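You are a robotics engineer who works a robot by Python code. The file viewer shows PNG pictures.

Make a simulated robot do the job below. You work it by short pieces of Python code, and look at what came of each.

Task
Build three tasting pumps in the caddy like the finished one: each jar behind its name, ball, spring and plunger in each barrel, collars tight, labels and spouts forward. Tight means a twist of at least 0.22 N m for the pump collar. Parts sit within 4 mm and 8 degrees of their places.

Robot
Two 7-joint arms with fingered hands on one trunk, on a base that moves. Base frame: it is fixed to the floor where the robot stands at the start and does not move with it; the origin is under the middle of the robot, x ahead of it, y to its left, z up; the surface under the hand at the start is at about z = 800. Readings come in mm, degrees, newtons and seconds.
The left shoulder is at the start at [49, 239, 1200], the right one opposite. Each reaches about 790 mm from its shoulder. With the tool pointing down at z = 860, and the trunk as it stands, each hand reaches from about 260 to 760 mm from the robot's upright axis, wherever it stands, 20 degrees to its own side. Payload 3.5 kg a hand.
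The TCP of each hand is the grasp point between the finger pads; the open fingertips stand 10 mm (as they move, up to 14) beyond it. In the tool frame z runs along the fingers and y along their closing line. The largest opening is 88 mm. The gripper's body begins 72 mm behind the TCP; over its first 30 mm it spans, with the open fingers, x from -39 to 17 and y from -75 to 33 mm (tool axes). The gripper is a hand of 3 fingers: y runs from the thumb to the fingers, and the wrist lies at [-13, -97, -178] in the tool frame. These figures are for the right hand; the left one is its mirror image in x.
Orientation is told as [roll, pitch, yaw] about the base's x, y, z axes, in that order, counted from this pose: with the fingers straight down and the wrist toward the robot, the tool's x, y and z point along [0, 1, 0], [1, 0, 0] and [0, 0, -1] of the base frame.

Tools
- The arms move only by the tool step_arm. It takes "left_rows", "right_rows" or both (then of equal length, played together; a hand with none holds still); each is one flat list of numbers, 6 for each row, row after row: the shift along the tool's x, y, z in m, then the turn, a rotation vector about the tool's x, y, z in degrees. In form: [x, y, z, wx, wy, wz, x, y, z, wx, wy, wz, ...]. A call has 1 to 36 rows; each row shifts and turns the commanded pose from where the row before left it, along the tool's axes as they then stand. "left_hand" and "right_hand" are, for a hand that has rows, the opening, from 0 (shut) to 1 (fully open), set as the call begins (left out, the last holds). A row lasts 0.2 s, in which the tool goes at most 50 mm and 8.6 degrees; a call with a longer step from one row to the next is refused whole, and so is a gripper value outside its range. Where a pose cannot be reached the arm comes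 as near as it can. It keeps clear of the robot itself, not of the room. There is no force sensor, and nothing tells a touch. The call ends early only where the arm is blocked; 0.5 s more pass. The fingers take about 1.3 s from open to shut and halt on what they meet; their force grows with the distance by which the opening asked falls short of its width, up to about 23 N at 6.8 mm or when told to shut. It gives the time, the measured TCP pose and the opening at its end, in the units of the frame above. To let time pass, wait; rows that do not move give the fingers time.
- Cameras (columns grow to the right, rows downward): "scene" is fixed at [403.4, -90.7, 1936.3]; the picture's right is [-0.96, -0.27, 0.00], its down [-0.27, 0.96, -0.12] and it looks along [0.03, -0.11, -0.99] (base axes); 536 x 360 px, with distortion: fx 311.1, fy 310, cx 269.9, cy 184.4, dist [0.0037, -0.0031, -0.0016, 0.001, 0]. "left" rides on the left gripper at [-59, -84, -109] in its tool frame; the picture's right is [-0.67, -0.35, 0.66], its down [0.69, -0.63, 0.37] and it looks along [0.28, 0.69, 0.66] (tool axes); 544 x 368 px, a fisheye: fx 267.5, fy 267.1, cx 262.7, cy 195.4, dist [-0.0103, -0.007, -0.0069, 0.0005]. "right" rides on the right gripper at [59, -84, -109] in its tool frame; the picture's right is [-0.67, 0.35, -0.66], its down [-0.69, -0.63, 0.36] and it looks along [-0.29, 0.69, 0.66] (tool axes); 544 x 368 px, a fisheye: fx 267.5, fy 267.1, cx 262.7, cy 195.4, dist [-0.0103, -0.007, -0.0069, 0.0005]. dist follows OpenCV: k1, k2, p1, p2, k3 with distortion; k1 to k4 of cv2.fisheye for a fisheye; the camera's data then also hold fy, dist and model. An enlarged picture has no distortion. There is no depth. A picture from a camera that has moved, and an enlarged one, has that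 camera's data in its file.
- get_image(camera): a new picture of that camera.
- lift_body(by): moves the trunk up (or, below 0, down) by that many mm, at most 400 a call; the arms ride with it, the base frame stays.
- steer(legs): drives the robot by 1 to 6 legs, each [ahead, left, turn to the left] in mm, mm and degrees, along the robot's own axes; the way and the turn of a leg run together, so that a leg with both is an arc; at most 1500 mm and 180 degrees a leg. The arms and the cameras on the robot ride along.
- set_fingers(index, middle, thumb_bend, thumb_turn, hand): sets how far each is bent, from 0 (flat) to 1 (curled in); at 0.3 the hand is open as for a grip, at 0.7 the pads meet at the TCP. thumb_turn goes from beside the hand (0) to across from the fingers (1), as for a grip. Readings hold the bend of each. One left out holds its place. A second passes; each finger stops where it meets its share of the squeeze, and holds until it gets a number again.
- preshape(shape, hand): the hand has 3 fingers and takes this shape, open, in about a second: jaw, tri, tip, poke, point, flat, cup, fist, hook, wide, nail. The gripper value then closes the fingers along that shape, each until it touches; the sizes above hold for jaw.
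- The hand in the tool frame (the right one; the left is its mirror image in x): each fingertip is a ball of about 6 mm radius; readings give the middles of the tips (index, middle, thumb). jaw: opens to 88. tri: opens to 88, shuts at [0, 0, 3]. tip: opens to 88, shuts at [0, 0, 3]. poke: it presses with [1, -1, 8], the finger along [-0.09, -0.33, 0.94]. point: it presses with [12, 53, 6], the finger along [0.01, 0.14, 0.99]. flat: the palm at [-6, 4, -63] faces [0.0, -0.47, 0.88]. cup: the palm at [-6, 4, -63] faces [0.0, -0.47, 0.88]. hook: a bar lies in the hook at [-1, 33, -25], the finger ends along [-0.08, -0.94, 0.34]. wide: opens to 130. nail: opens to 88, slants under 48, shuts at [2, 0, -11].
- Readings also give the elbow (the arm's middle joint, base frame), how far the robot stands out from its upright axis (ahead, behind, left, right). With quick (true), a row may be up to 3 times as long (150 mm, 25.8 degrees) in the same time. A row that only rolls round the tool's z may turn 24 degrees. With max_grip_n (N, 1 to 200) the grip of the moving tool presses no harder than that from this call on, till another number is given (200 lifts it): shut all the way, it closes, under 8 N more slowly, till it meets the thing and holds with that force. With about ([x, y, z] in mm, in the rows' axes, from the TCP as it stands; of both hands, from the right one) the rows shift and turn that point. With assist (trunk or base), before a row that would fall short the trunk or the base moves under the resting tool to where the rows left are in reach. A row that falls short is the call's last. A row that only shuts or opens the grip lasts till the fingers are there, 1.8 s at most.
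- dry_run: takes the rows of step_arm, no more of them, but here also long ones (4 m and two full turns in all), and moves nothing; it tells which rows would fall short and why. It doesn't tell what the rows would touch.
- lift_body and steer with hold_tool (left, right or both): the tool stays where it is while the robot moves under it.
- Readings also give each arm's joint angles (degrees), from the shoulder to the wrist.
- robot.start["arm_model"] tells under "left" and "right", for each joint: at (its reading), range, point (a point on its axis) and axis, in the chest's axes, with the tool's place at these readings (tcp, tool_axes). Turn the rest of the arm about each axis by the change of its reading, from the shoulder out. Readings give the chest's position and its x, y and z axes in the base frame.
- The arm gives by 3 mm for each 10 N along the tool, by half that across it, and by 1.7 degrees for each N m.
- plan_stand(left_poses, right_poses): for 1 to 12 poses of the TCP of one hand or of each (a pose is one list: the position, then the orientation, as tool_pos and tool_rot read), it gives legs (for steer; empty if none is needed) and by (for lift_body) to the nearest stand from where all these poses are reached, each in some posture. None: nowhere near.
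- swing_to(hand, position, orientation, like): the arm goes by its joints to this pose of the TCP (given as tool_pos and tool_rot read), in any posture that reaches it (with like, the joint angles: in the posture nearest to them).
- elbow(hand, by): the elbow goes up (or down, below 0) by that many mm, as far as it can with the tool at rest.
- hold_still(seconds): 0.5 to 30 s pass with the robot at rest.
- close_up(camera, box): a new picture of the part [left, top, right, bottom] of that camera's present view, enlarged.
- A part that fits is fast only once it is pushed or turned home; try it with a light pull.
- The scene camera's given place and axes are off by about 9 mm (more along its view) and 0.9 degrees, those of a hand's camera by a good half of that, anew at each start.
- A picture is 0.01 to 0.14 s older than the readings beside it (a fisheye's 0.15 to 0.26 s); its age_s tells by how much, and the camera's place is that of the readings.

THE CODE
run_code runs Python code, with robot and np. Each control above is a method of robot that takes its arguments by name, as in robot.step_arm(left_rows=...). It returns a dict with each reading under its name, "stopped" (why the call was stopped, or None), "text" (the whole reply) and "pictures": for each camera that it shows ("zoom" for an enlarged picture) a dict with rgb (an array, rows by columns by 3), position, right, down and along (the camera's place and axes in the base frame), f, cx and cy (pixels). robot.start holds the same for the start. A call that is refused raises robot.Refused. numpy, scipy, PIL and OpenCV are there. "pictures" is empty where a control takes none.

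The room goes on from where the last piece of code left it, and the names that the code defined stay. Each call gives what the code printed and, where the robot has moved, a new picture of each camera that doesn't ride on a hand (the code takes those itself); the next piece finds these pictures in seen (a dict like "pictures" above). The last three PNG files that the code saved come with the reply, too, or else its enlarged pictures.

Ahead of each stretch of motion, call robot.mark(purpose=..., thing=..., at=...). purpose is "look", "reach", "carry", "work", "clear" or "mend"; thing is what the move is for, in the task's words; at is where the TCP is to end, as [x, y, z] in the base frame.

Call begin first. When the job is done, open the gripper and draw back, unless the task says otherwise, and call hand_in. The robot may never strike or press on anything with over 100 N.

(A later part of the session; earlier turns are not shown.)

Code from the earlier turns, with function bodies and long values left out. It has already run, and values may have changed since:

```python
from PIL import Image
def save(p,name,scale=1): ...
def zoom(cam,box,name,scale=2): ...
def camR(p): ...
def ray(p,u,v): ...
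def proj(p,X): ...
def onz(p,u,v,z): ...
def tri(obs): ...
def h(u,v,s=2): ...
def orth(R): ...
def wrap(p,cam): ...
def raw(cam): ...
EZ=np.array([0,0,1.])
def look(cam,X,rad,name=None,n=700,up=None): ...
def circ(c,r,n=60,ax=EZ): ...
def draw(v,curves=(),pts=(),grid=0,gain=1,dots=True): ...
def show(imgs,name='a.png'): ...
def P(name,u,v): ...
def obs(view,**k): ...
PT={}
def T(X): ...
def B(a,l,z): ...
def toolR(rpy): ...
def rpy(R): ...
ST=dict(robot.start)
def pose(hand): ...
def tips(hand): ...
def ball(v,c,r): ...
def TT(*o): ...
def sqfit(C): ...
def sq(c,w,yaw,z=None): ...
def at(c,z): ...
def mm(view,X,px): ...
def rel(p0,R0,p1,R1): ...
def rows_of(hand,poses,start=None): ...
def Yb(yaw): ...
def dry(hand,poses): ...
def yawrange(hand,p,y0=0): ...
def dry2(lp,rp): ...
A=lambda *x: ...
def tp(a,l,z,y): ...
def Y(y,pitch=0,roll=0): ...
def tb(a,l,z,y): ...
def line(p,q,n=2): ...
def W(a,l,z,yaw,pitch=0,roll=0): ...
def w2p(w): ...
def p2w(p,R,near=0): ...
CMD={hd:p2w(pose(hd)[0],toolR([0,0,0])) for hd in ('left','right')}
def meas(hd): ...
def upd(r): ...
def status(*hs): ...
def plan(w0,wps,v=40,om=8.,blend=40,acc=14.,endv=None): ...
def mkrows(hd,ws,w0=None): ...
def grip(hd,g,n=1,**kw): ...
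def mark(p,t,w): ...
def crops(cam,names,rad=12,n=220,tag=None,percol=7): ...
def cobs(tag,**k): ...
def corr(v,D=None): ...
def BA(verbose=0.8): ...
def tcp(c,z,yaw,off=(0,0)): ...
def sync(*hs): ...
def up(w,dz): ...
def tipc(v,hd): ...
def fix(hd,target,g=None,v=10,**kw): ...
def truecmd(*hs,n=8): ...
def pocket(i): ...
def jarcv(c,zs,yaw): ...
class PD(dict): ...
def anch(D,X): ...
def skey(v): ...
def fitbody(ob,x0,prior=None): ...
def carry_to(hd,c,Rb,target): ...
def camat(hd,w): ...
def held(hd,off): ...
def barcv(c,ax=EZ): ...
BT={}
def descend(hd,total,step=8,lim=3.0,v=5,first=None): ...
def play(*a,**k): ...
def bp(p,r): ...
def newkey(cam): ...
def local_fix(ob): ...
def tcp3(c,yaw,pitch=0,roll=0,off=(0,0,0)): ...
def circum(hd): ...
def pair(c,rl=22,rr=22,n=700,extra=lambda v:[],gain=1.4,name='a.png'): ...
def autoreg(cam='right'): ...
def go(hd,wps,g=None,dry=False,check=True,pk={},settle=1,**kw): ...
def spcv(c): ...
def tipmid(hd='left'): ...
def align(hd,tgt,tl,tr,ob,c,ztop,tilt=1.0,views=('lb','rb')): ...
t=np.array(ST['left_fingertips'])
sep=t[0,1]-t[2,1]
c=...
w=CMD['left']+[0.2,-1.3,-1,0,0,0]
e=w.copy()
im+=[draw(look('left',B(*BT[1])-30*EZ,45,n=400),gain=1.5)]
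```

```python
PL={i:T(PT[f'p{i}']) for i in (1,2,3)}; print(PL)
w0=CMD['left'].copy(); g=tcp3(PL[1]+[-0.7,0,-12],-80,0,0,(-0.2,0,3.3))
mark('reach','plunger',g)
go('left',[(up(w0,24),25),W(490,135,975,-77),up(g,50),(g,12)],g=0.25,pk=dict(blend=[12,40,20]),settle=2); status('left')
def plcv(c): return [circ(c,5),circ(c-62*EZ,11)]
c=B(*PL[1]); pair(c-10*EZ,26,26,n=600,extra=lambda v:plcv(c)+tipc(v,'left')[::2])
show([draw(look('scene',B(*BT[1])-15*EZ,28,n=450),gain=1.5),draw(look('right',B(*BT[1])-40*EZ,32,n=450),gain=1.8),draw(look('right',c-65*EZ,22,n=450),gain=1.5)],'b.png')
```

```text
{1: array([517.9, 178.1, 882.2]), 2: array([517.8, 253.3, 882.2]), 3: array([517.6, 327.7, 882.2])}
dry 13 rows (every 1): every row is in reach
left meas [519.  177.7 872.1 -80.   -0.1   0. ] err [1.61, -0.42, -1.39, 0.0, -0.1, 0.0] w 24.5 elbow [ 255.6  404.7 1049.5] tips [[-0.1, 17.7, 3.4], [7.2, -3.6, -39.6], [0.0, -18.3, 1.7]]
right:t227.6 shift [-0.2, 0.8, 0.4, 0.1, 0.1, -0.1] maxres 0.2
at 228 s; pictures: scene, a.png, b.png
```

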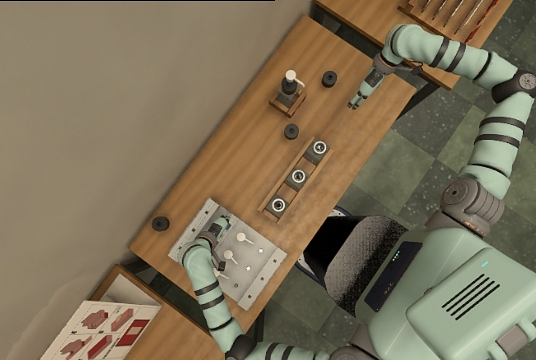

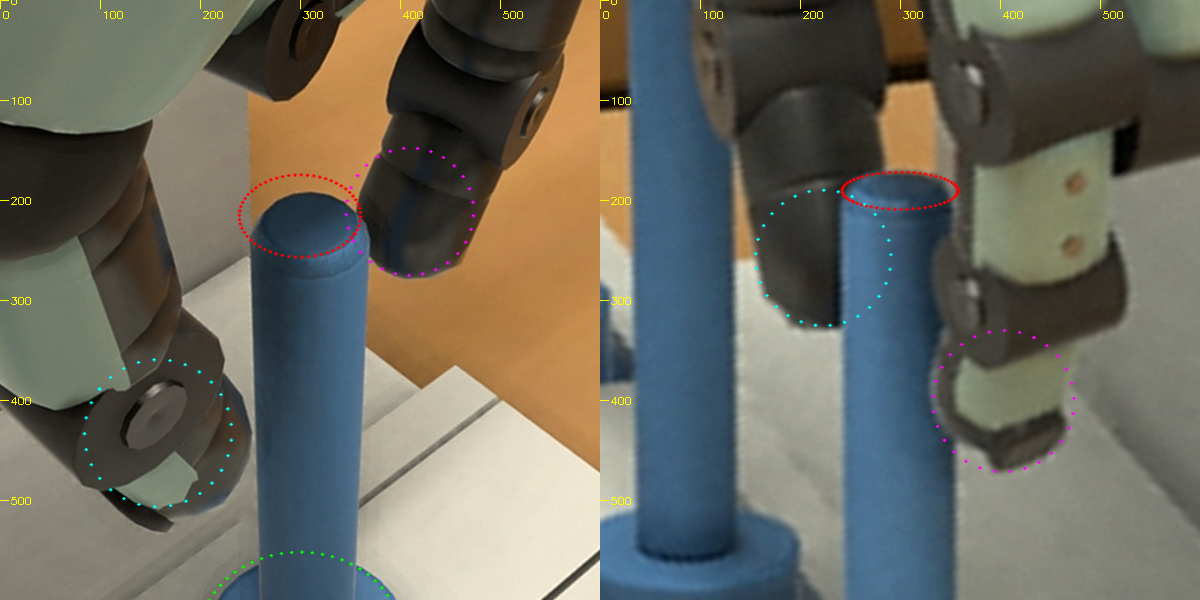

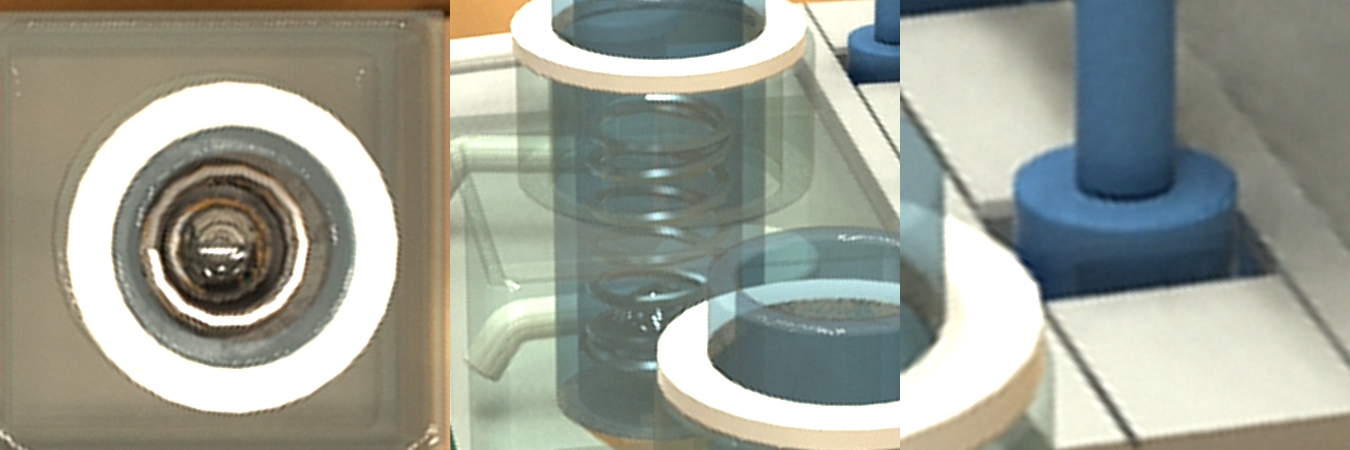

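```python
go('left',[(CMD['left']+[-1,0.9,0,0,0,0],3)],check=False,settle=0)
grip('left',0,max_grip_n=4.5); status('left')
t=np.array(ST['left_fingertips']); sep=t[0,1]-t[2,1]; print('sep',sep)
go('left',[(up(CMD['left'],22),8)],check=False); status('left')
c=B(*PL[1])+22*EZ; pair(c-38*EZ,48,48,n=700,extra=lambda v:plcv(c))
```

```text
left meas [518.5 177.9 871.9 -80.    0.    0. ] err [2.1, -1.08, -1.59, 0.0, 0.0, 0.0] w 8.8 elbow [ 252.8  404.7 1047.2] tips [[-1.3, 8.5, 3.4], [7.2, -3.0, -43.4], [0.4, -10.4, 2.0]]
sep 18.9
left meas [517.3 177.8 894.9 -79.9   0.    0. ] err [0.96, -1.18, -0.59, 0.1, 0.0, 0.0] w 6.8 elbow [ 256.7  410.5 1062.8] tips [[-1.3, 8.5, 3.4], [7.0, -3.3, -47.0], [0.4, -10.4, 2.0]]
right:t230.9 shift [-0.2, 0.8, 0.2, 0.0, 0.0, -0.1] maxres 0.2
at 231 s; pictures: scene, a.png
```

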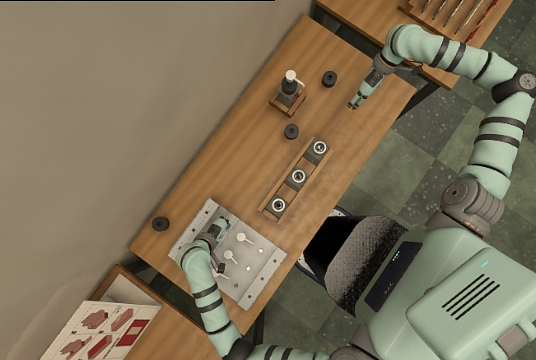

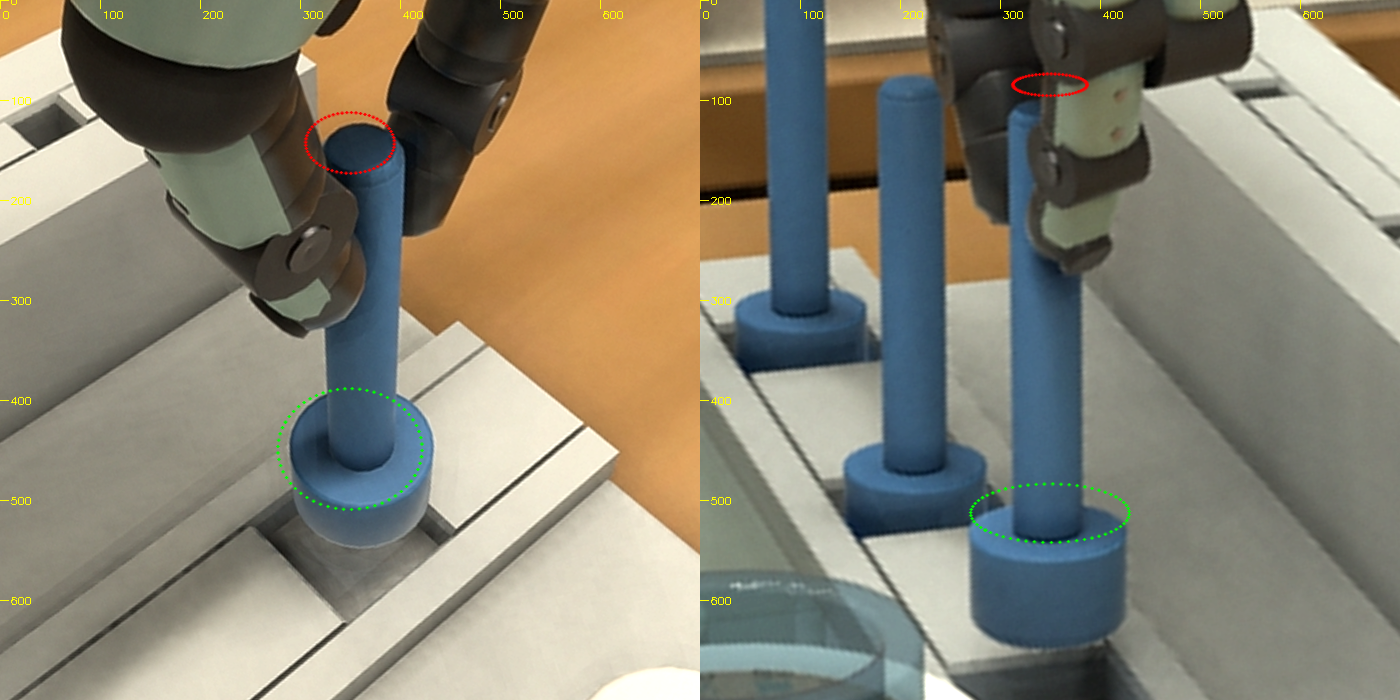

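```python
w0=CMD['left'].copy(); off=(-0.8,-0.8,-7); hv=tcp3(BT[3]+[-1.5,-1.5,75+4],-70,0,0,off); print(hv)
mark('carry','plunger',hv)
r=go('left',[W(515,150,1000,-78),W(480,20,1042,-75),up(hv,20),(hv,9)],pk=dict(blend=[40,50,16],v=36,acc=9),settle=2); status('left')
c=held('left',off); pair(c-48*EZ,52,56,n=900,gain=1.3)
```

```text
[ 413.3 -214.3 1019.5  -70.     0.     0. ]
dry 20 rows (every 1): every row is in reach
left meas [ 415.4 -214.5 1018.5  -70.3    0.1    0.1] err [2.13, -0.19, -1.0, -0.3, 0.1, 0.1] w 7.7 elbow [ 345.6  162.3 1149.2] tips [[-1.3, 8.5, 3.4], [7.0, -3.3, -47.0], [-0.8, -9.3, 2.7]]
right:t235.0 shift [0.1, 0.6, 0.2, 0.0, 0.0, -0.1] maxres 0.1
at 235 s; pictures: scene, a.png
```

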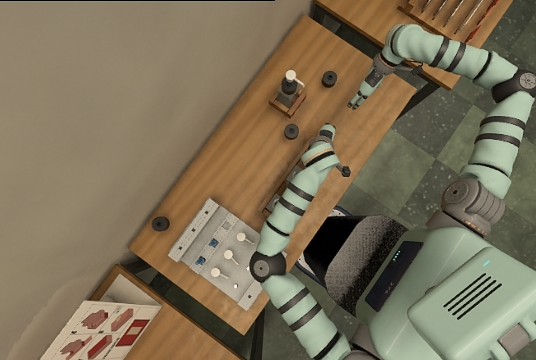

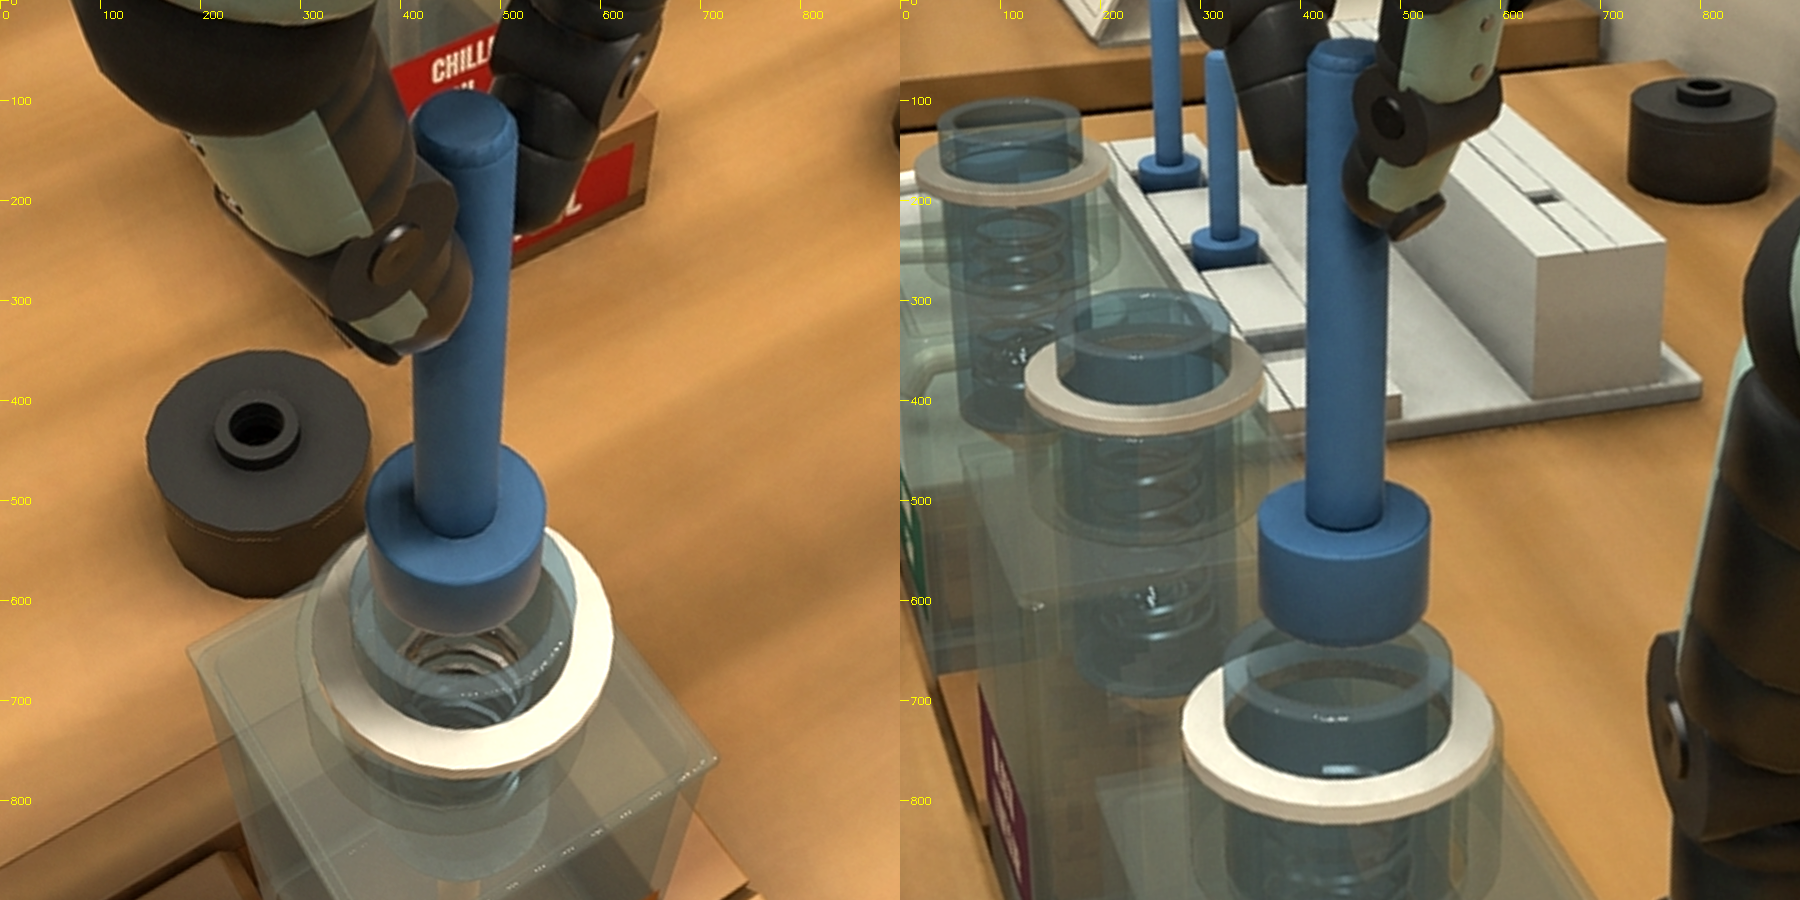

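```python
w,x=align('left',BT[3],(464,603),(438.5,665),[('lb',0,465,120),('lb',62,456,511),('lb',75,456,563),('rb',0,447,51),('rb',62,444.5,519),('rb',75,444,604)],c,947.5+75+2.5); print(w-CMD['left'])
go('left',[(w,3)],check=False,settle=2); 
pair(B(*BT[3])+6*EZ,22,22,n=600,gain=1.4)
```

```text
left:t235.0 shift [-2.0, 1.9, -0.1, -0.1, -0.1, 0.0] maxres 0.2
right:t235.0 shift [1.1, -0.3, -0.1, 0.0, 0.1, 0.0] maxres 0.1
fit [ 414.7 -212.8 1030.5    0.    -0.1    0.8] res [ 0.1 -0.1  0.  -0.1 -0.2  0.5 -0.1 -0.5  0.1 -0.   0.2  0.5]
foot [1.1 0.5 8. ]
[-1.   0.3 -5.5  0.  -0.7 -0.4]
right:t235.9 shift [0.1, 0.5, 0.3, 0.0, 0.0, -0.1] maxres 0.1
at 236 s; pictures: scene, a.png
```

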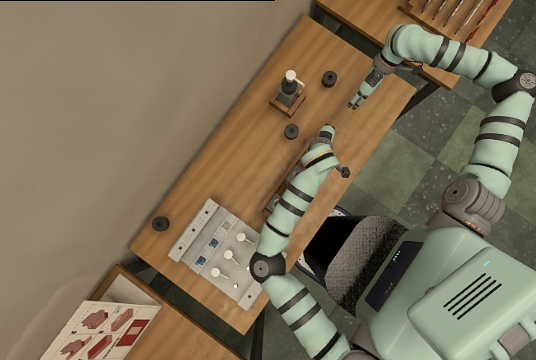

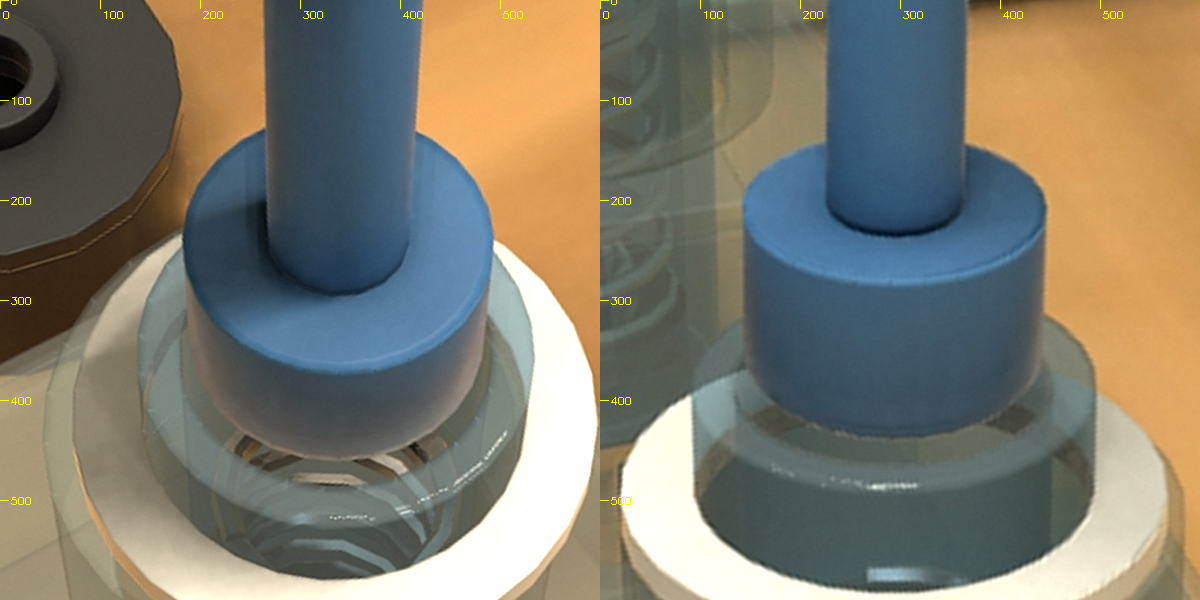

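```python
e=up(CMD['left'],-24.5); mark('carry','plunger',e)
go('left',[(up(CMD['left'],-8),4),(e,7)],check=False,pk=dict(blend=1),settle=0); status('left')
im=[draw(look('right',B(*BT[3])+15*EZ,55,n=500),gain=1.3)]
grip('left',0.25)
autoreg(); im+=[draw(look('right',B(*BT[3])+15*EZ,55,'rb',n=500),plcv(B(*BT[3][:2],1000.5)),gain=1.3)]; show(im,'b.png')
```

```text
left meas [ 415.  -214.6  989.4  -69.8   -0.5   -0.4] err [2.75, -0.67, -0.13, 0.2, 0.22, -0.05] w 7.8 elbow [ 340.9  165.3 1131.9] tips [[-1.3, 8.5, 3.4], [7.0, -3.3, -47.0], [-0.8, -9.3, 2.7]]
right:t238.9 shift [0.1, 0.7, 0.2, 0.0, -0.0, -0.1] maxres 0.2
at 239 s; pictures: scene, b.png
```

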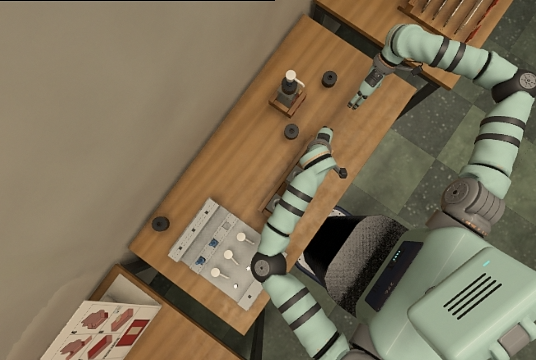

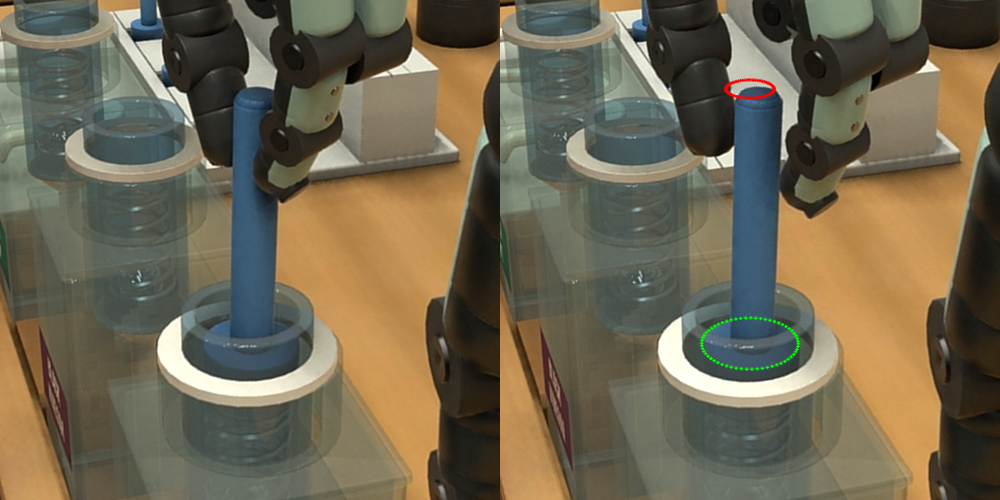

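```python
status('left','right')
```

```text
left meas [ 415.2 -214.6  989.1  -69.8   -0.4   -0.4] err [2.94, -0.6, -0.43, 0.2, 0.32, -0.05] w 22.2 elbow [ 340.9  165.3 1131.9] tips [[0.1, 16.7, 3.6], [7.3, -2.8, -41.9], [-0.5, -17.4, 2.2]]
right meas [ 397.2 -401.9  997.9   81.7   -0.1    0.1] err [-2.81, -1.86, -2.1, -0.3, -0.1, 0.1] w 64.1 elbow [ 106.4 -532.8 1196.9] tips [[4.8, 38.8, 4.4], [-9.1, 38.3, 2.8], [0.0, -40.6, 1.7]]
at 239 s; pictures: none, as the robot has not moved
```

```python
print(PT.keys()); print(CMD)
s=robot.get_image(camera='scene')['pictures']['scene']['rgb']; r=robot.get_image(camera='right')['pictures']['right']['rgb']; l=robot.get_image(camera='left')['pictures']['left']['rgb']
Image.fromarray(s).resize((1072,720)).save('a.png'); Image.fromarray(np.hstack([l,r])).save('b.png')
```

```text
dict_keys(['brBR', 'brFL', 'brFR', 'cBL', 'cBR', 'cFL', 'cFR', 'colA', 'colC', 'd1BL', 'd1BR', 'd1FL', 'd1FR', 'fFL', 'fFLb', 'fFR', 'fhead', 'g1', 'g2', 'g3', 'h1', 'h2', 'h3', 'p1', 'p2', 'p3', 'prBR', 'prFL', 'prFR', 'jBL', 'jBR', 'jFL', 'jFR'])
{'left': array([ 412.3, -214. ,  989.5,  -70. ,   -0.7,   -0.4]), 'right': array([ 400., -400., 1000.,   82.,   -0.,    0.])}
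at 239 s; pictures: a.png, b.png
```

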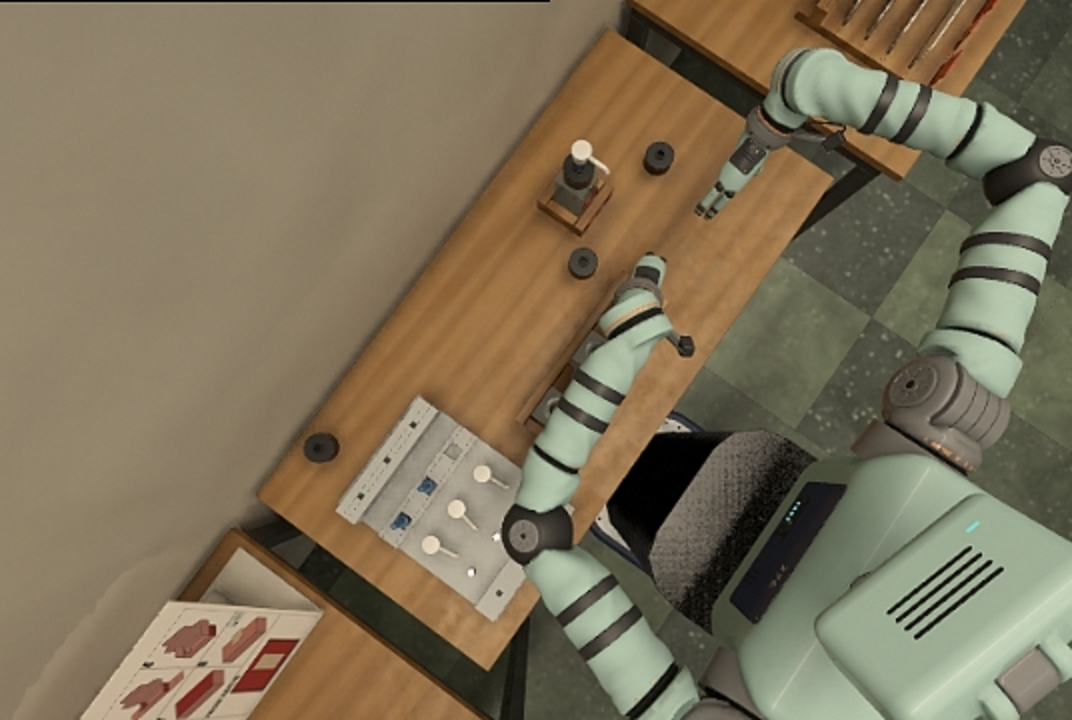

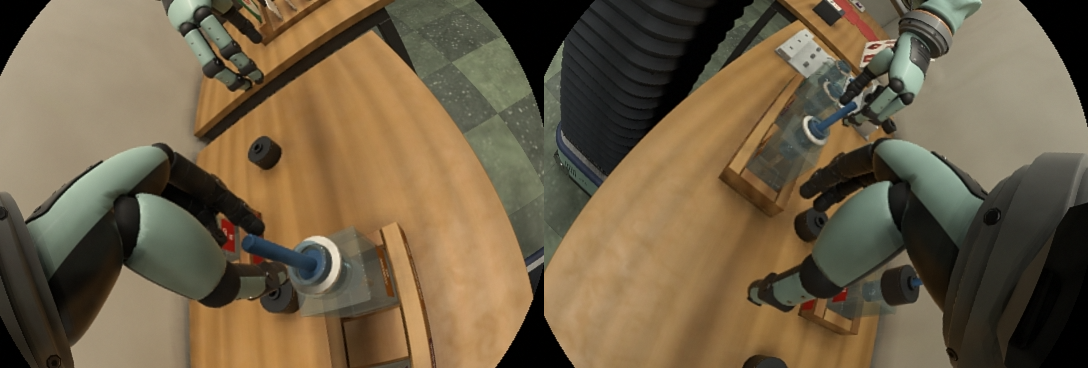

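```python
g=tcp3(np.array(PL[2])+[-1.5,0.8,-12],-80,0,0,(-0.2,0,3.3)); print(g)
mark('reach','plunger',g)
w1=up(CMD['left'],45); w2=up(g,70); 
mid=w1.copy(); mid[:2]=[470,130]; mid[2]=1010; mid[3]=-77
r=go('left',[(w1,18),(mid,45),(w2,45),(up(g,18),20),(g,8)],g=0.25,settle=2,pk=dict(blend=[12,60,25,5]))
status('left')
pair(B(*PL[2])-12*EZ,30,30,extra=lambda v:plcv(B(*PL[2]))+tipc(v,'left'))
```

```text
[516.5 254.1 873.5 -80.    0.    0. ]
dry 21 rows (every 1): every row is in reach
left meas [517.  254.6 873.8 -79.6   0.   -0.1] err [0.45, 0.45, 0.32, 0.4, 0.0, -0.1] w 23.0 elbow [ 236.   435.2 1069.1] tips [[0.1, 16.7, 3.6], [8.2, -3.4, -40.3], [0.2, -18.4, 1.6]]
right:t243.3 shift [-0.1, 0.5, 0.4, 0.0, 0.0, -0.2] maxres 0.2
at 243 s; pictures: scene, a.png
```

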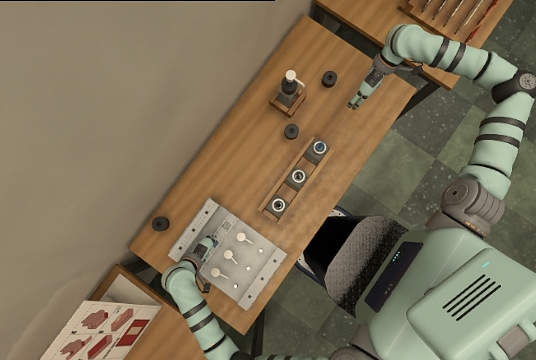

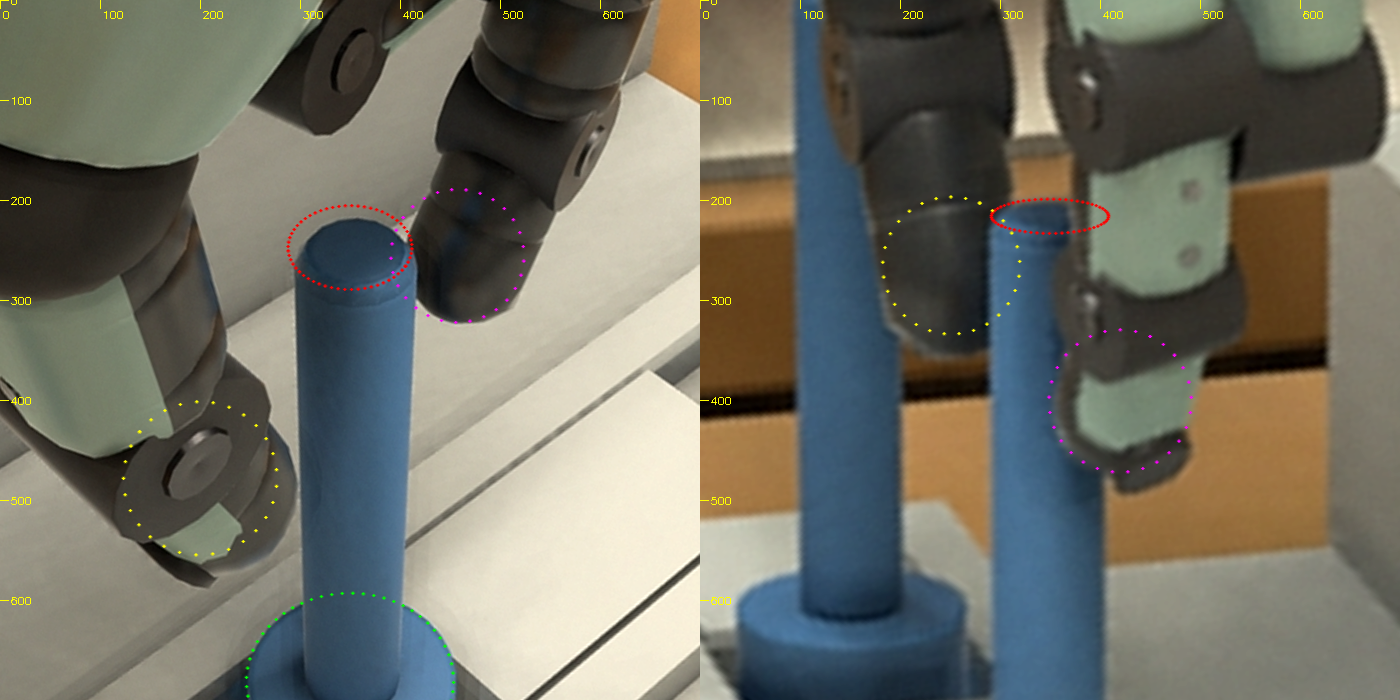

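```python
grip('left',0,max_grip_n=4.5); status('left')
t=np.array(ST['left_fingertips']); print('sep',np.linalg.norm(t[0]-t[2]))
pair(B(*PL[2])-12*EZ,30,30,extra=lambda v:plcv(B(*PL[2]))+tipc(v,'left'))
```

```text
left meas [517.  254.3 874.2 -79.6   0.   -0.1] err [0.47, 0.13, 0.72, 0.4, 0.0, -0.1] w 3.4 elbow [ 236.1  438.2 1069.5] tips [[-1.1, 7.0, 3.1], [7.8, -3.3, -42.9], [0.1, -11.5, 3.4]]
sep 18.541305239923105
right:t244.8 shift [-0.0, 0.6, 0.3, 0.0, -0.0, -0.1] maxres 0.2
at 245 s; pictures: scene, a.png
```

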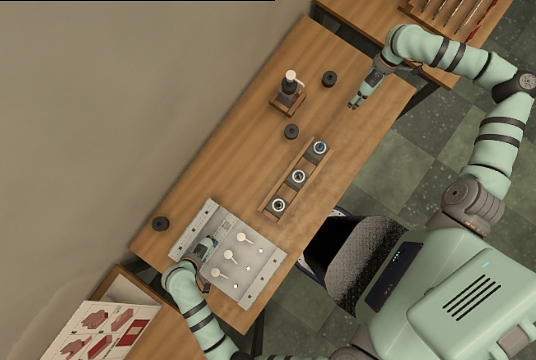

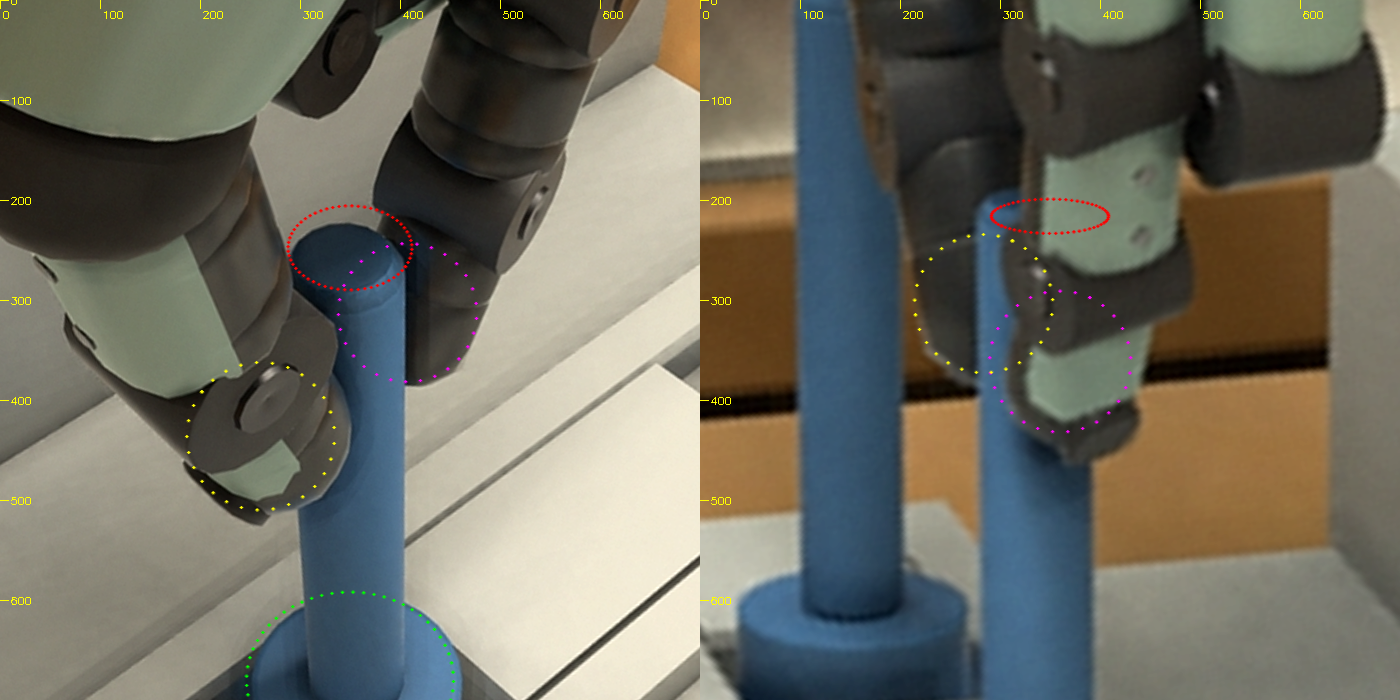

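```python
off=(-0.6,-2.0,-8)
hv=tcp3(np.array(BT[2])+[-1.5,-1.5,80],-70,0,0,off); print(hv)
mark('carry','plunger',up(hv,-25))
w0=CMD['left'].copy(); m1=up(w0,130); m1[:2]+=[-15,-25]; m2=up(hv,16); 
r=go('left',[(up(w0,22),7),(m1,35),(m2,40),(hv,8)],settle=2,pk=dict(blend=[8,70,12]))
status('left'); c=held('left',off)
pair(c-48*EZ,52,56,n=900,extra=lambda v:plcv(c)+[circ(B(*BT[2]),13)])
```

```text
[ 413.5  -98.9 1019.5  -70.     0.     0. ]
dry 19 rows (every 1): every row is in reach
left meas [ 414.2 -100.4 1019.7  -70.2   -0.1   -0.1] err [0.69, -1.53, 0.2, -0.2, -0.1, -0.1] w 3.1 elbow [ 346.2  271.9 1136.6] tips [[-1.1, 7.0, 3.1], [8.1, -2.3, -47.0], [0.1, -11.5, 3.4]]
right:t248.8 shift [0.4, 0.1, 0.3, 0.0, 0.0, -0.2] maxres 0.2
at 249 s; pictures: scene, a.png
```

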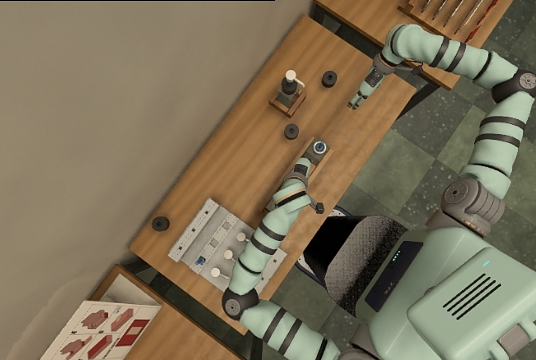

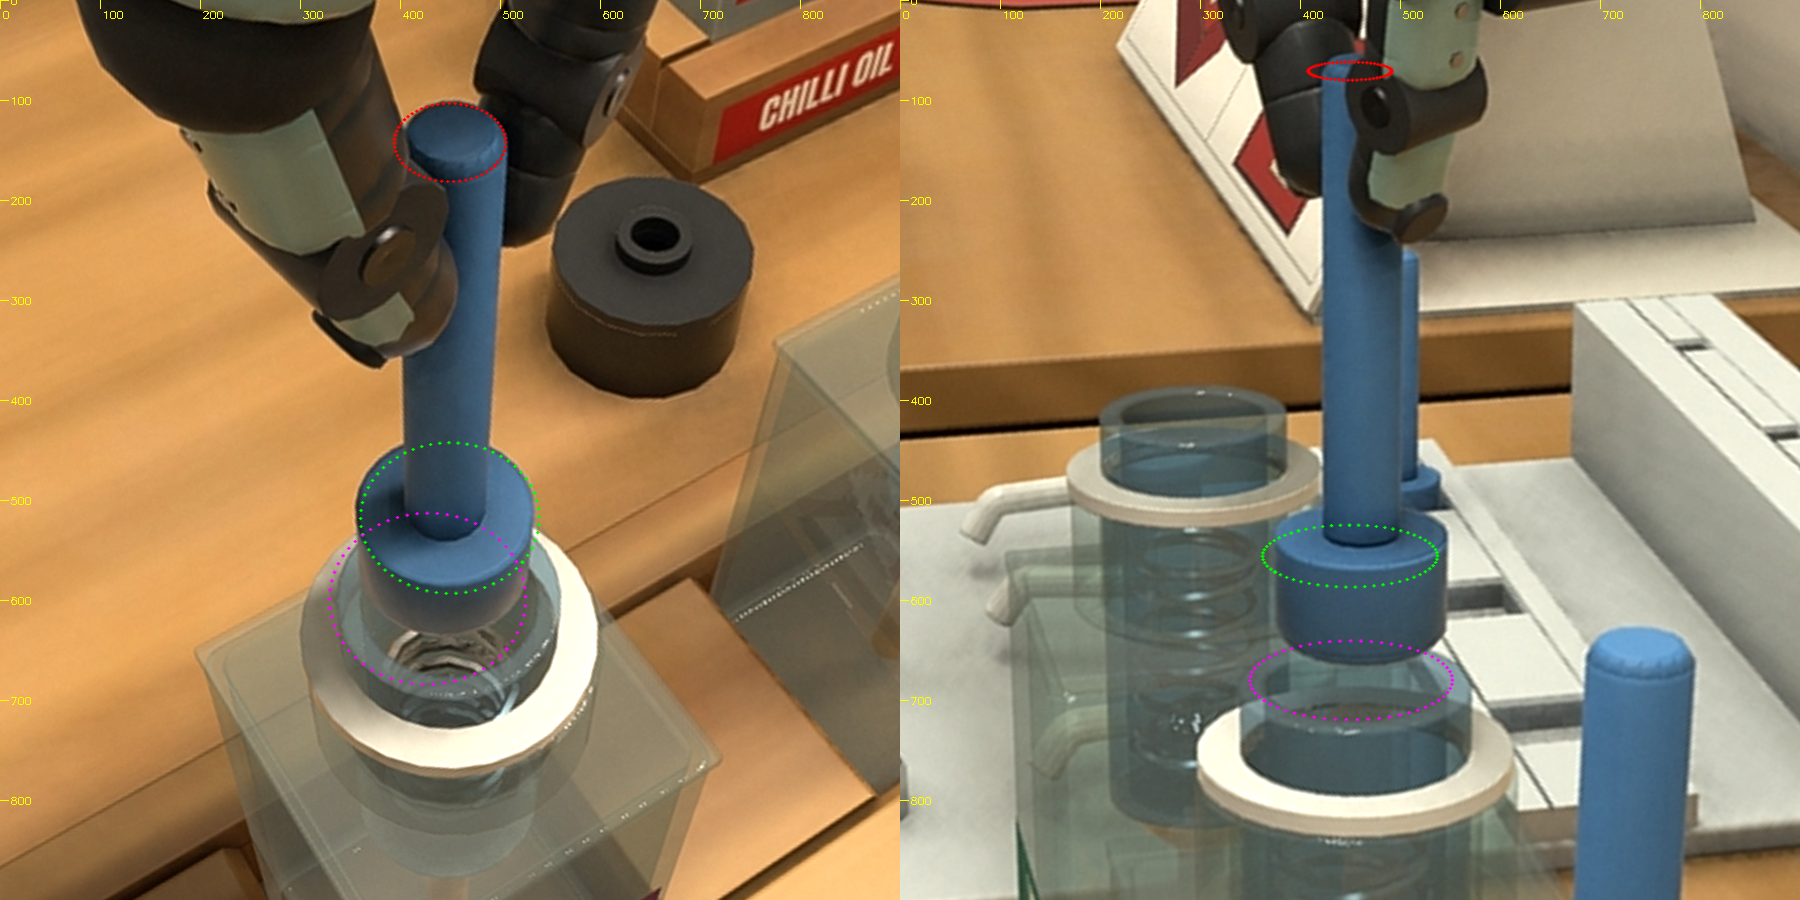

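```python
w,x=align('left',BT[2],(448.5,603),(453.5,689),[('lb',0,455,138),('lb',62,445,511),('lb',75,444,558),('rb',0,461,62),('rb',62,462,538),('rb',75,462,632)],c,947.5+75+2.5)
print(w-CMD['left'])
```

```text
left:t248.8 shift [-1.5, 1.9, -0.2, -0.1, -0.1, 0.0] maxres 0.2
right:t248.8 shift [0.3, -0.6, -0.3, 0.1, 0.0, 0.0] maxres 0.1
fit [ 414.1  -97.  1030.     0.    -0.8    0.6] res [-0.1 -0.6  0.  -0.2 -0.   0.8 -0.5 -0.4  0.2  0.2  0.4  0.3]
foot [ 1.4 -0.4  7.5]
[-0.5  1.1 -5.   0.  -0.3 -1. ]
at 249 s; pictures: none, as the robot has not moved
```

```python
go('left',[(w,5)],settle=2,check=False); status('left'); c=held('left',off)
pair(B(*BT[2])+4*EZ,28,28,n=700)
```

```text
left meas [ 416.3  -98.4 1014.9  -70.    -0.2   -0.9] err [3.33, -0.59, 0.37, -0.01, 0.12, 0.07] w 3.1 elbow [ 344.2  274.7 1129. ] tips [[-1.1, 7.0, 3.1], [8.1, -2.3, -47.0], [0.1, -11.5, 3.4]]
right:t249.7 shift [0.2, 0.6, 0.2, 0.0, 0.0, -0.2] maxres 0.2
at 250 s; pictures: scene, a.png
```

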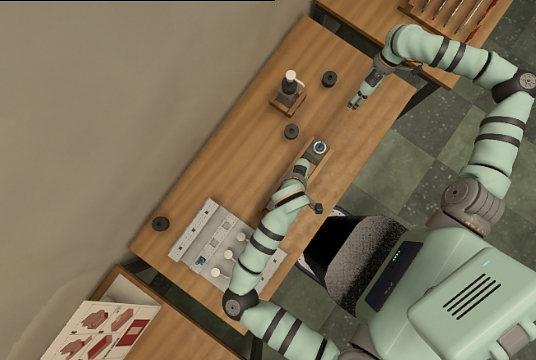

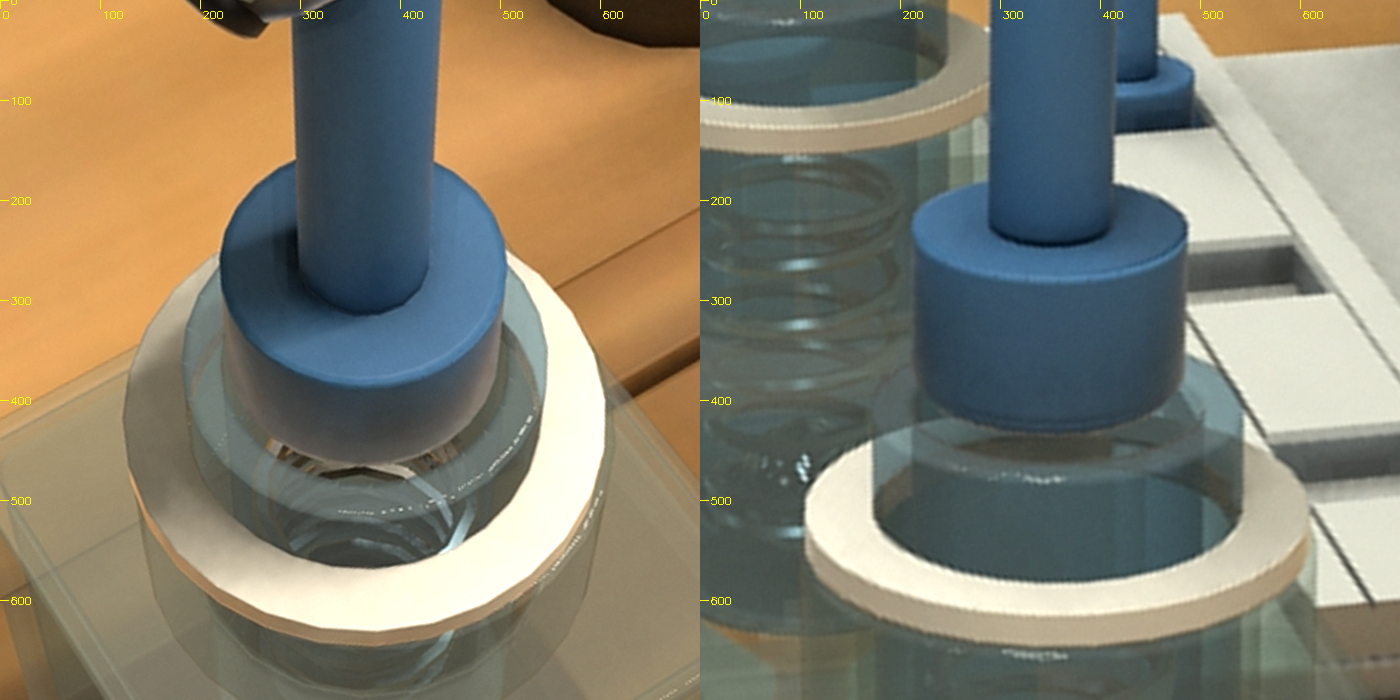

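```python
w=CMD['left'].copy(); w[0]+=0.4; w[1]-=0.4
go('left',[(up(w,-6),3),(up(w,-24.5),7)],settle=2,check=False,pk=dict(blend=2)); status('left'); c=held('left',off); print(T(c))
pair(B(*BT[2])+15*EZ,50,50,n=700,extra=lambda v:plcv(B(*BT[2])+52.5*EZ))
```

```text
left meas [ 414.8 -100.4  989.7  -70.    -0.2   -0.9] err [1.45, -2.24, -0.33, -0.01, 0.12, 0.07] w 3.6 elbow [ 340.1  275.1 1111.3] tips [[-1.1, 7.0, 3.1], [8.1, -2.3, -47.0], [0.1, -11.5, 3.4]]
[413.7 -98.7 997.7]
right:t251.2 shift [0.3, 0.6, 0.3, 0.0, 0.0, -0.2] maxres 0.2
at 251 s; pictures: scene, a.png
```

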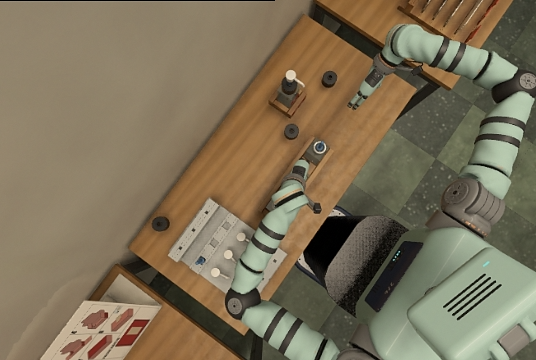

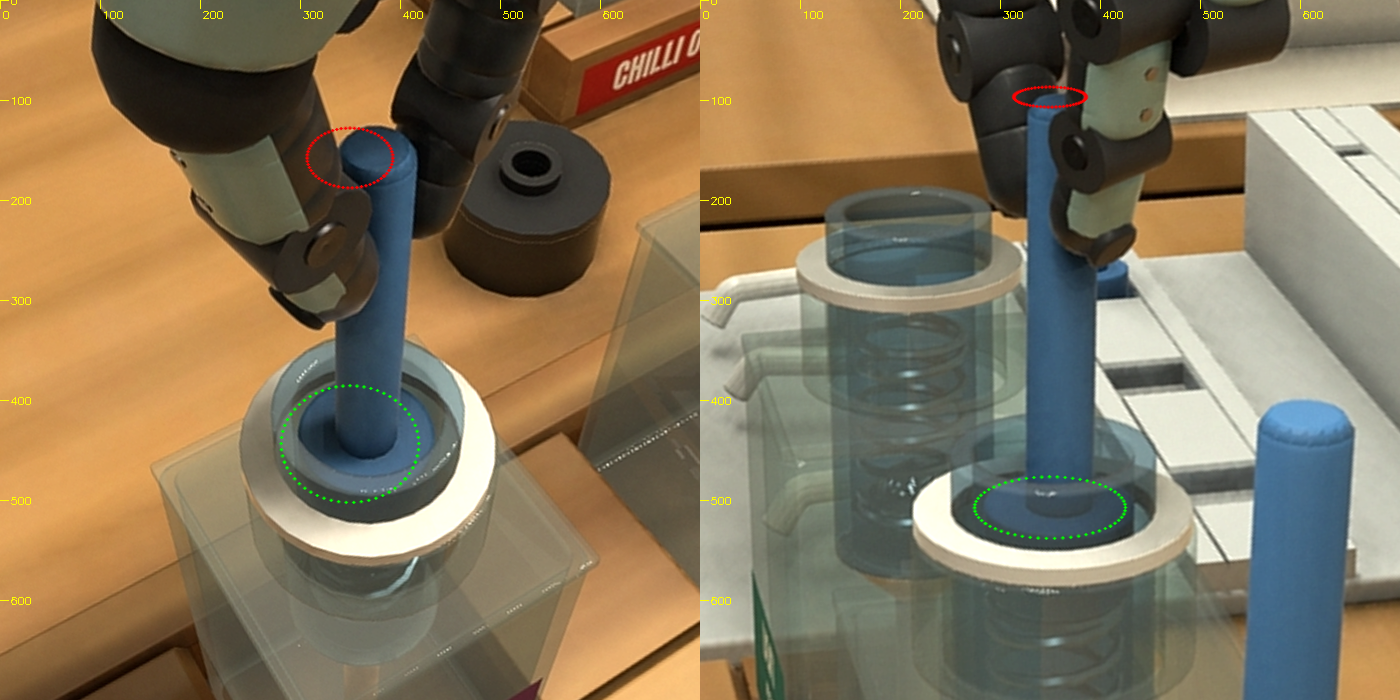

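```python
mark('clear','plunger',up(CMD['left'],40))
grip('left',0.25)
g=tcp3(np.array(PL[3])+[-1.0,0.8,-12],-80,0,0,(-0.2,0,3.3)); print(g)
mark('reach','plunger',g)
w1=up(CMD['left'],45); w2=up(g,70); 
mid=w1.copy(); mid[:2]=[475,190]; mid[2]=1010; mid[3]=-77
r=go('left',[(w1,18),(mid,45),(w2,45),(up(g,18),20),(g,8)],g=0.25,settle=2,pk=dict(blend=[12,60,25,5]))
status('left')
pair(B(*PL[3])-12*EZ,30,30,extra=lambda v:plcv(B(*PL[3]))+tipc(v,'left'))
```

```text
[516.8 328.6 873.5 -80.    0.    0. ]
dry 20 rows (every 1): every row is in reach
left meas [518.8 325.5 872.4 -80.3   0.1   0.1] err [2.03, -3.06, -1.11, -0.3, 0.1, 0.1] w 22.3 elbow [ 228.4  450.5 1078.6] tips [[-0.3, 17.0, 2.9], [7.8, -2.7, -40.4], [0.3, -18.3, 2.9]]
right:t257.2 shift [-0.3, -0.9, 0.6, 0.1, 0.0, -0.1] maxres 0.2
at 257 s; pictures: scene, a.png
```

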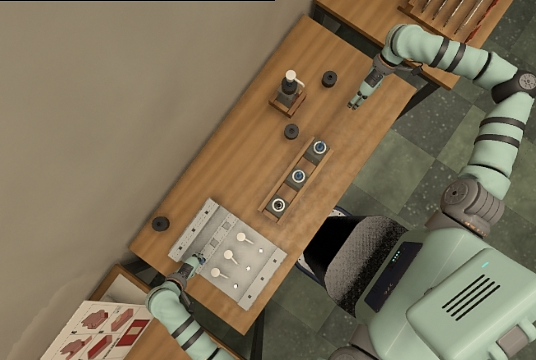

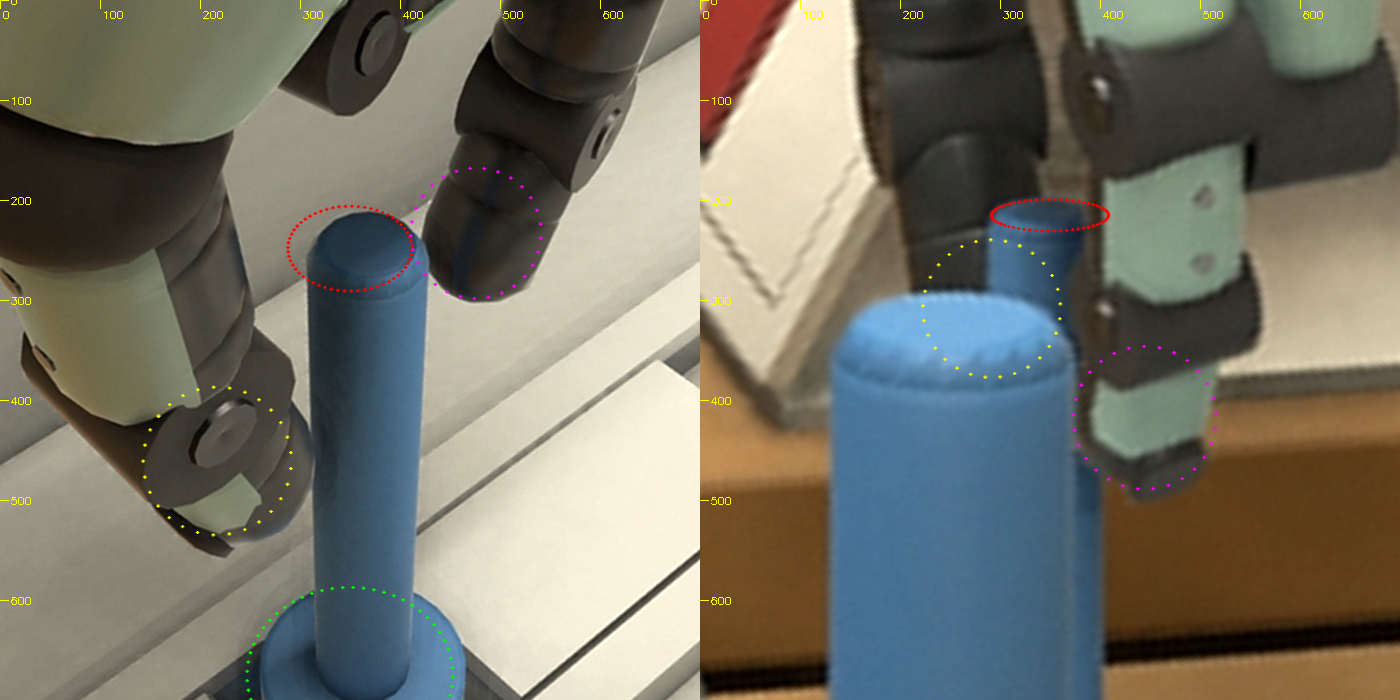

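```python
w=CMD['left'].copy(); w[0]-=1.0; w[1]+=2.0; w[2]+=0.5
play(left=[w,w],lh=0,max_grip_n=4.5); 
t=np.array(ST['left_fingertips']); print('sep',np.linalg.norm(t[0]-t[2])); status('left')
pair(B(*PL[3])-12*EZ,30,30,extra=lambda v:plcv(B(*PL[3]))+tipc(v,'left'))
```

```text
sep 19.419062799218707
left meas [517.4 328.  872.6 -80.3   0.    0.1] err [1.68, -2.57, -1.41, -0.3, 0.0, 0.1] w 4.8 elbow [ 229.1  450.7 1077.1] tips [[-0.6, 10.4, 3.9], [7.8, -2.7, -40.4], [-0.1, -9.0, 3.2]]
right:t258.1 shift [-0.3, -1.1, 0.6, 0.1, 0.0, -0.1] maxres 0.2
at 258 s; pictures: scene, a.png
```

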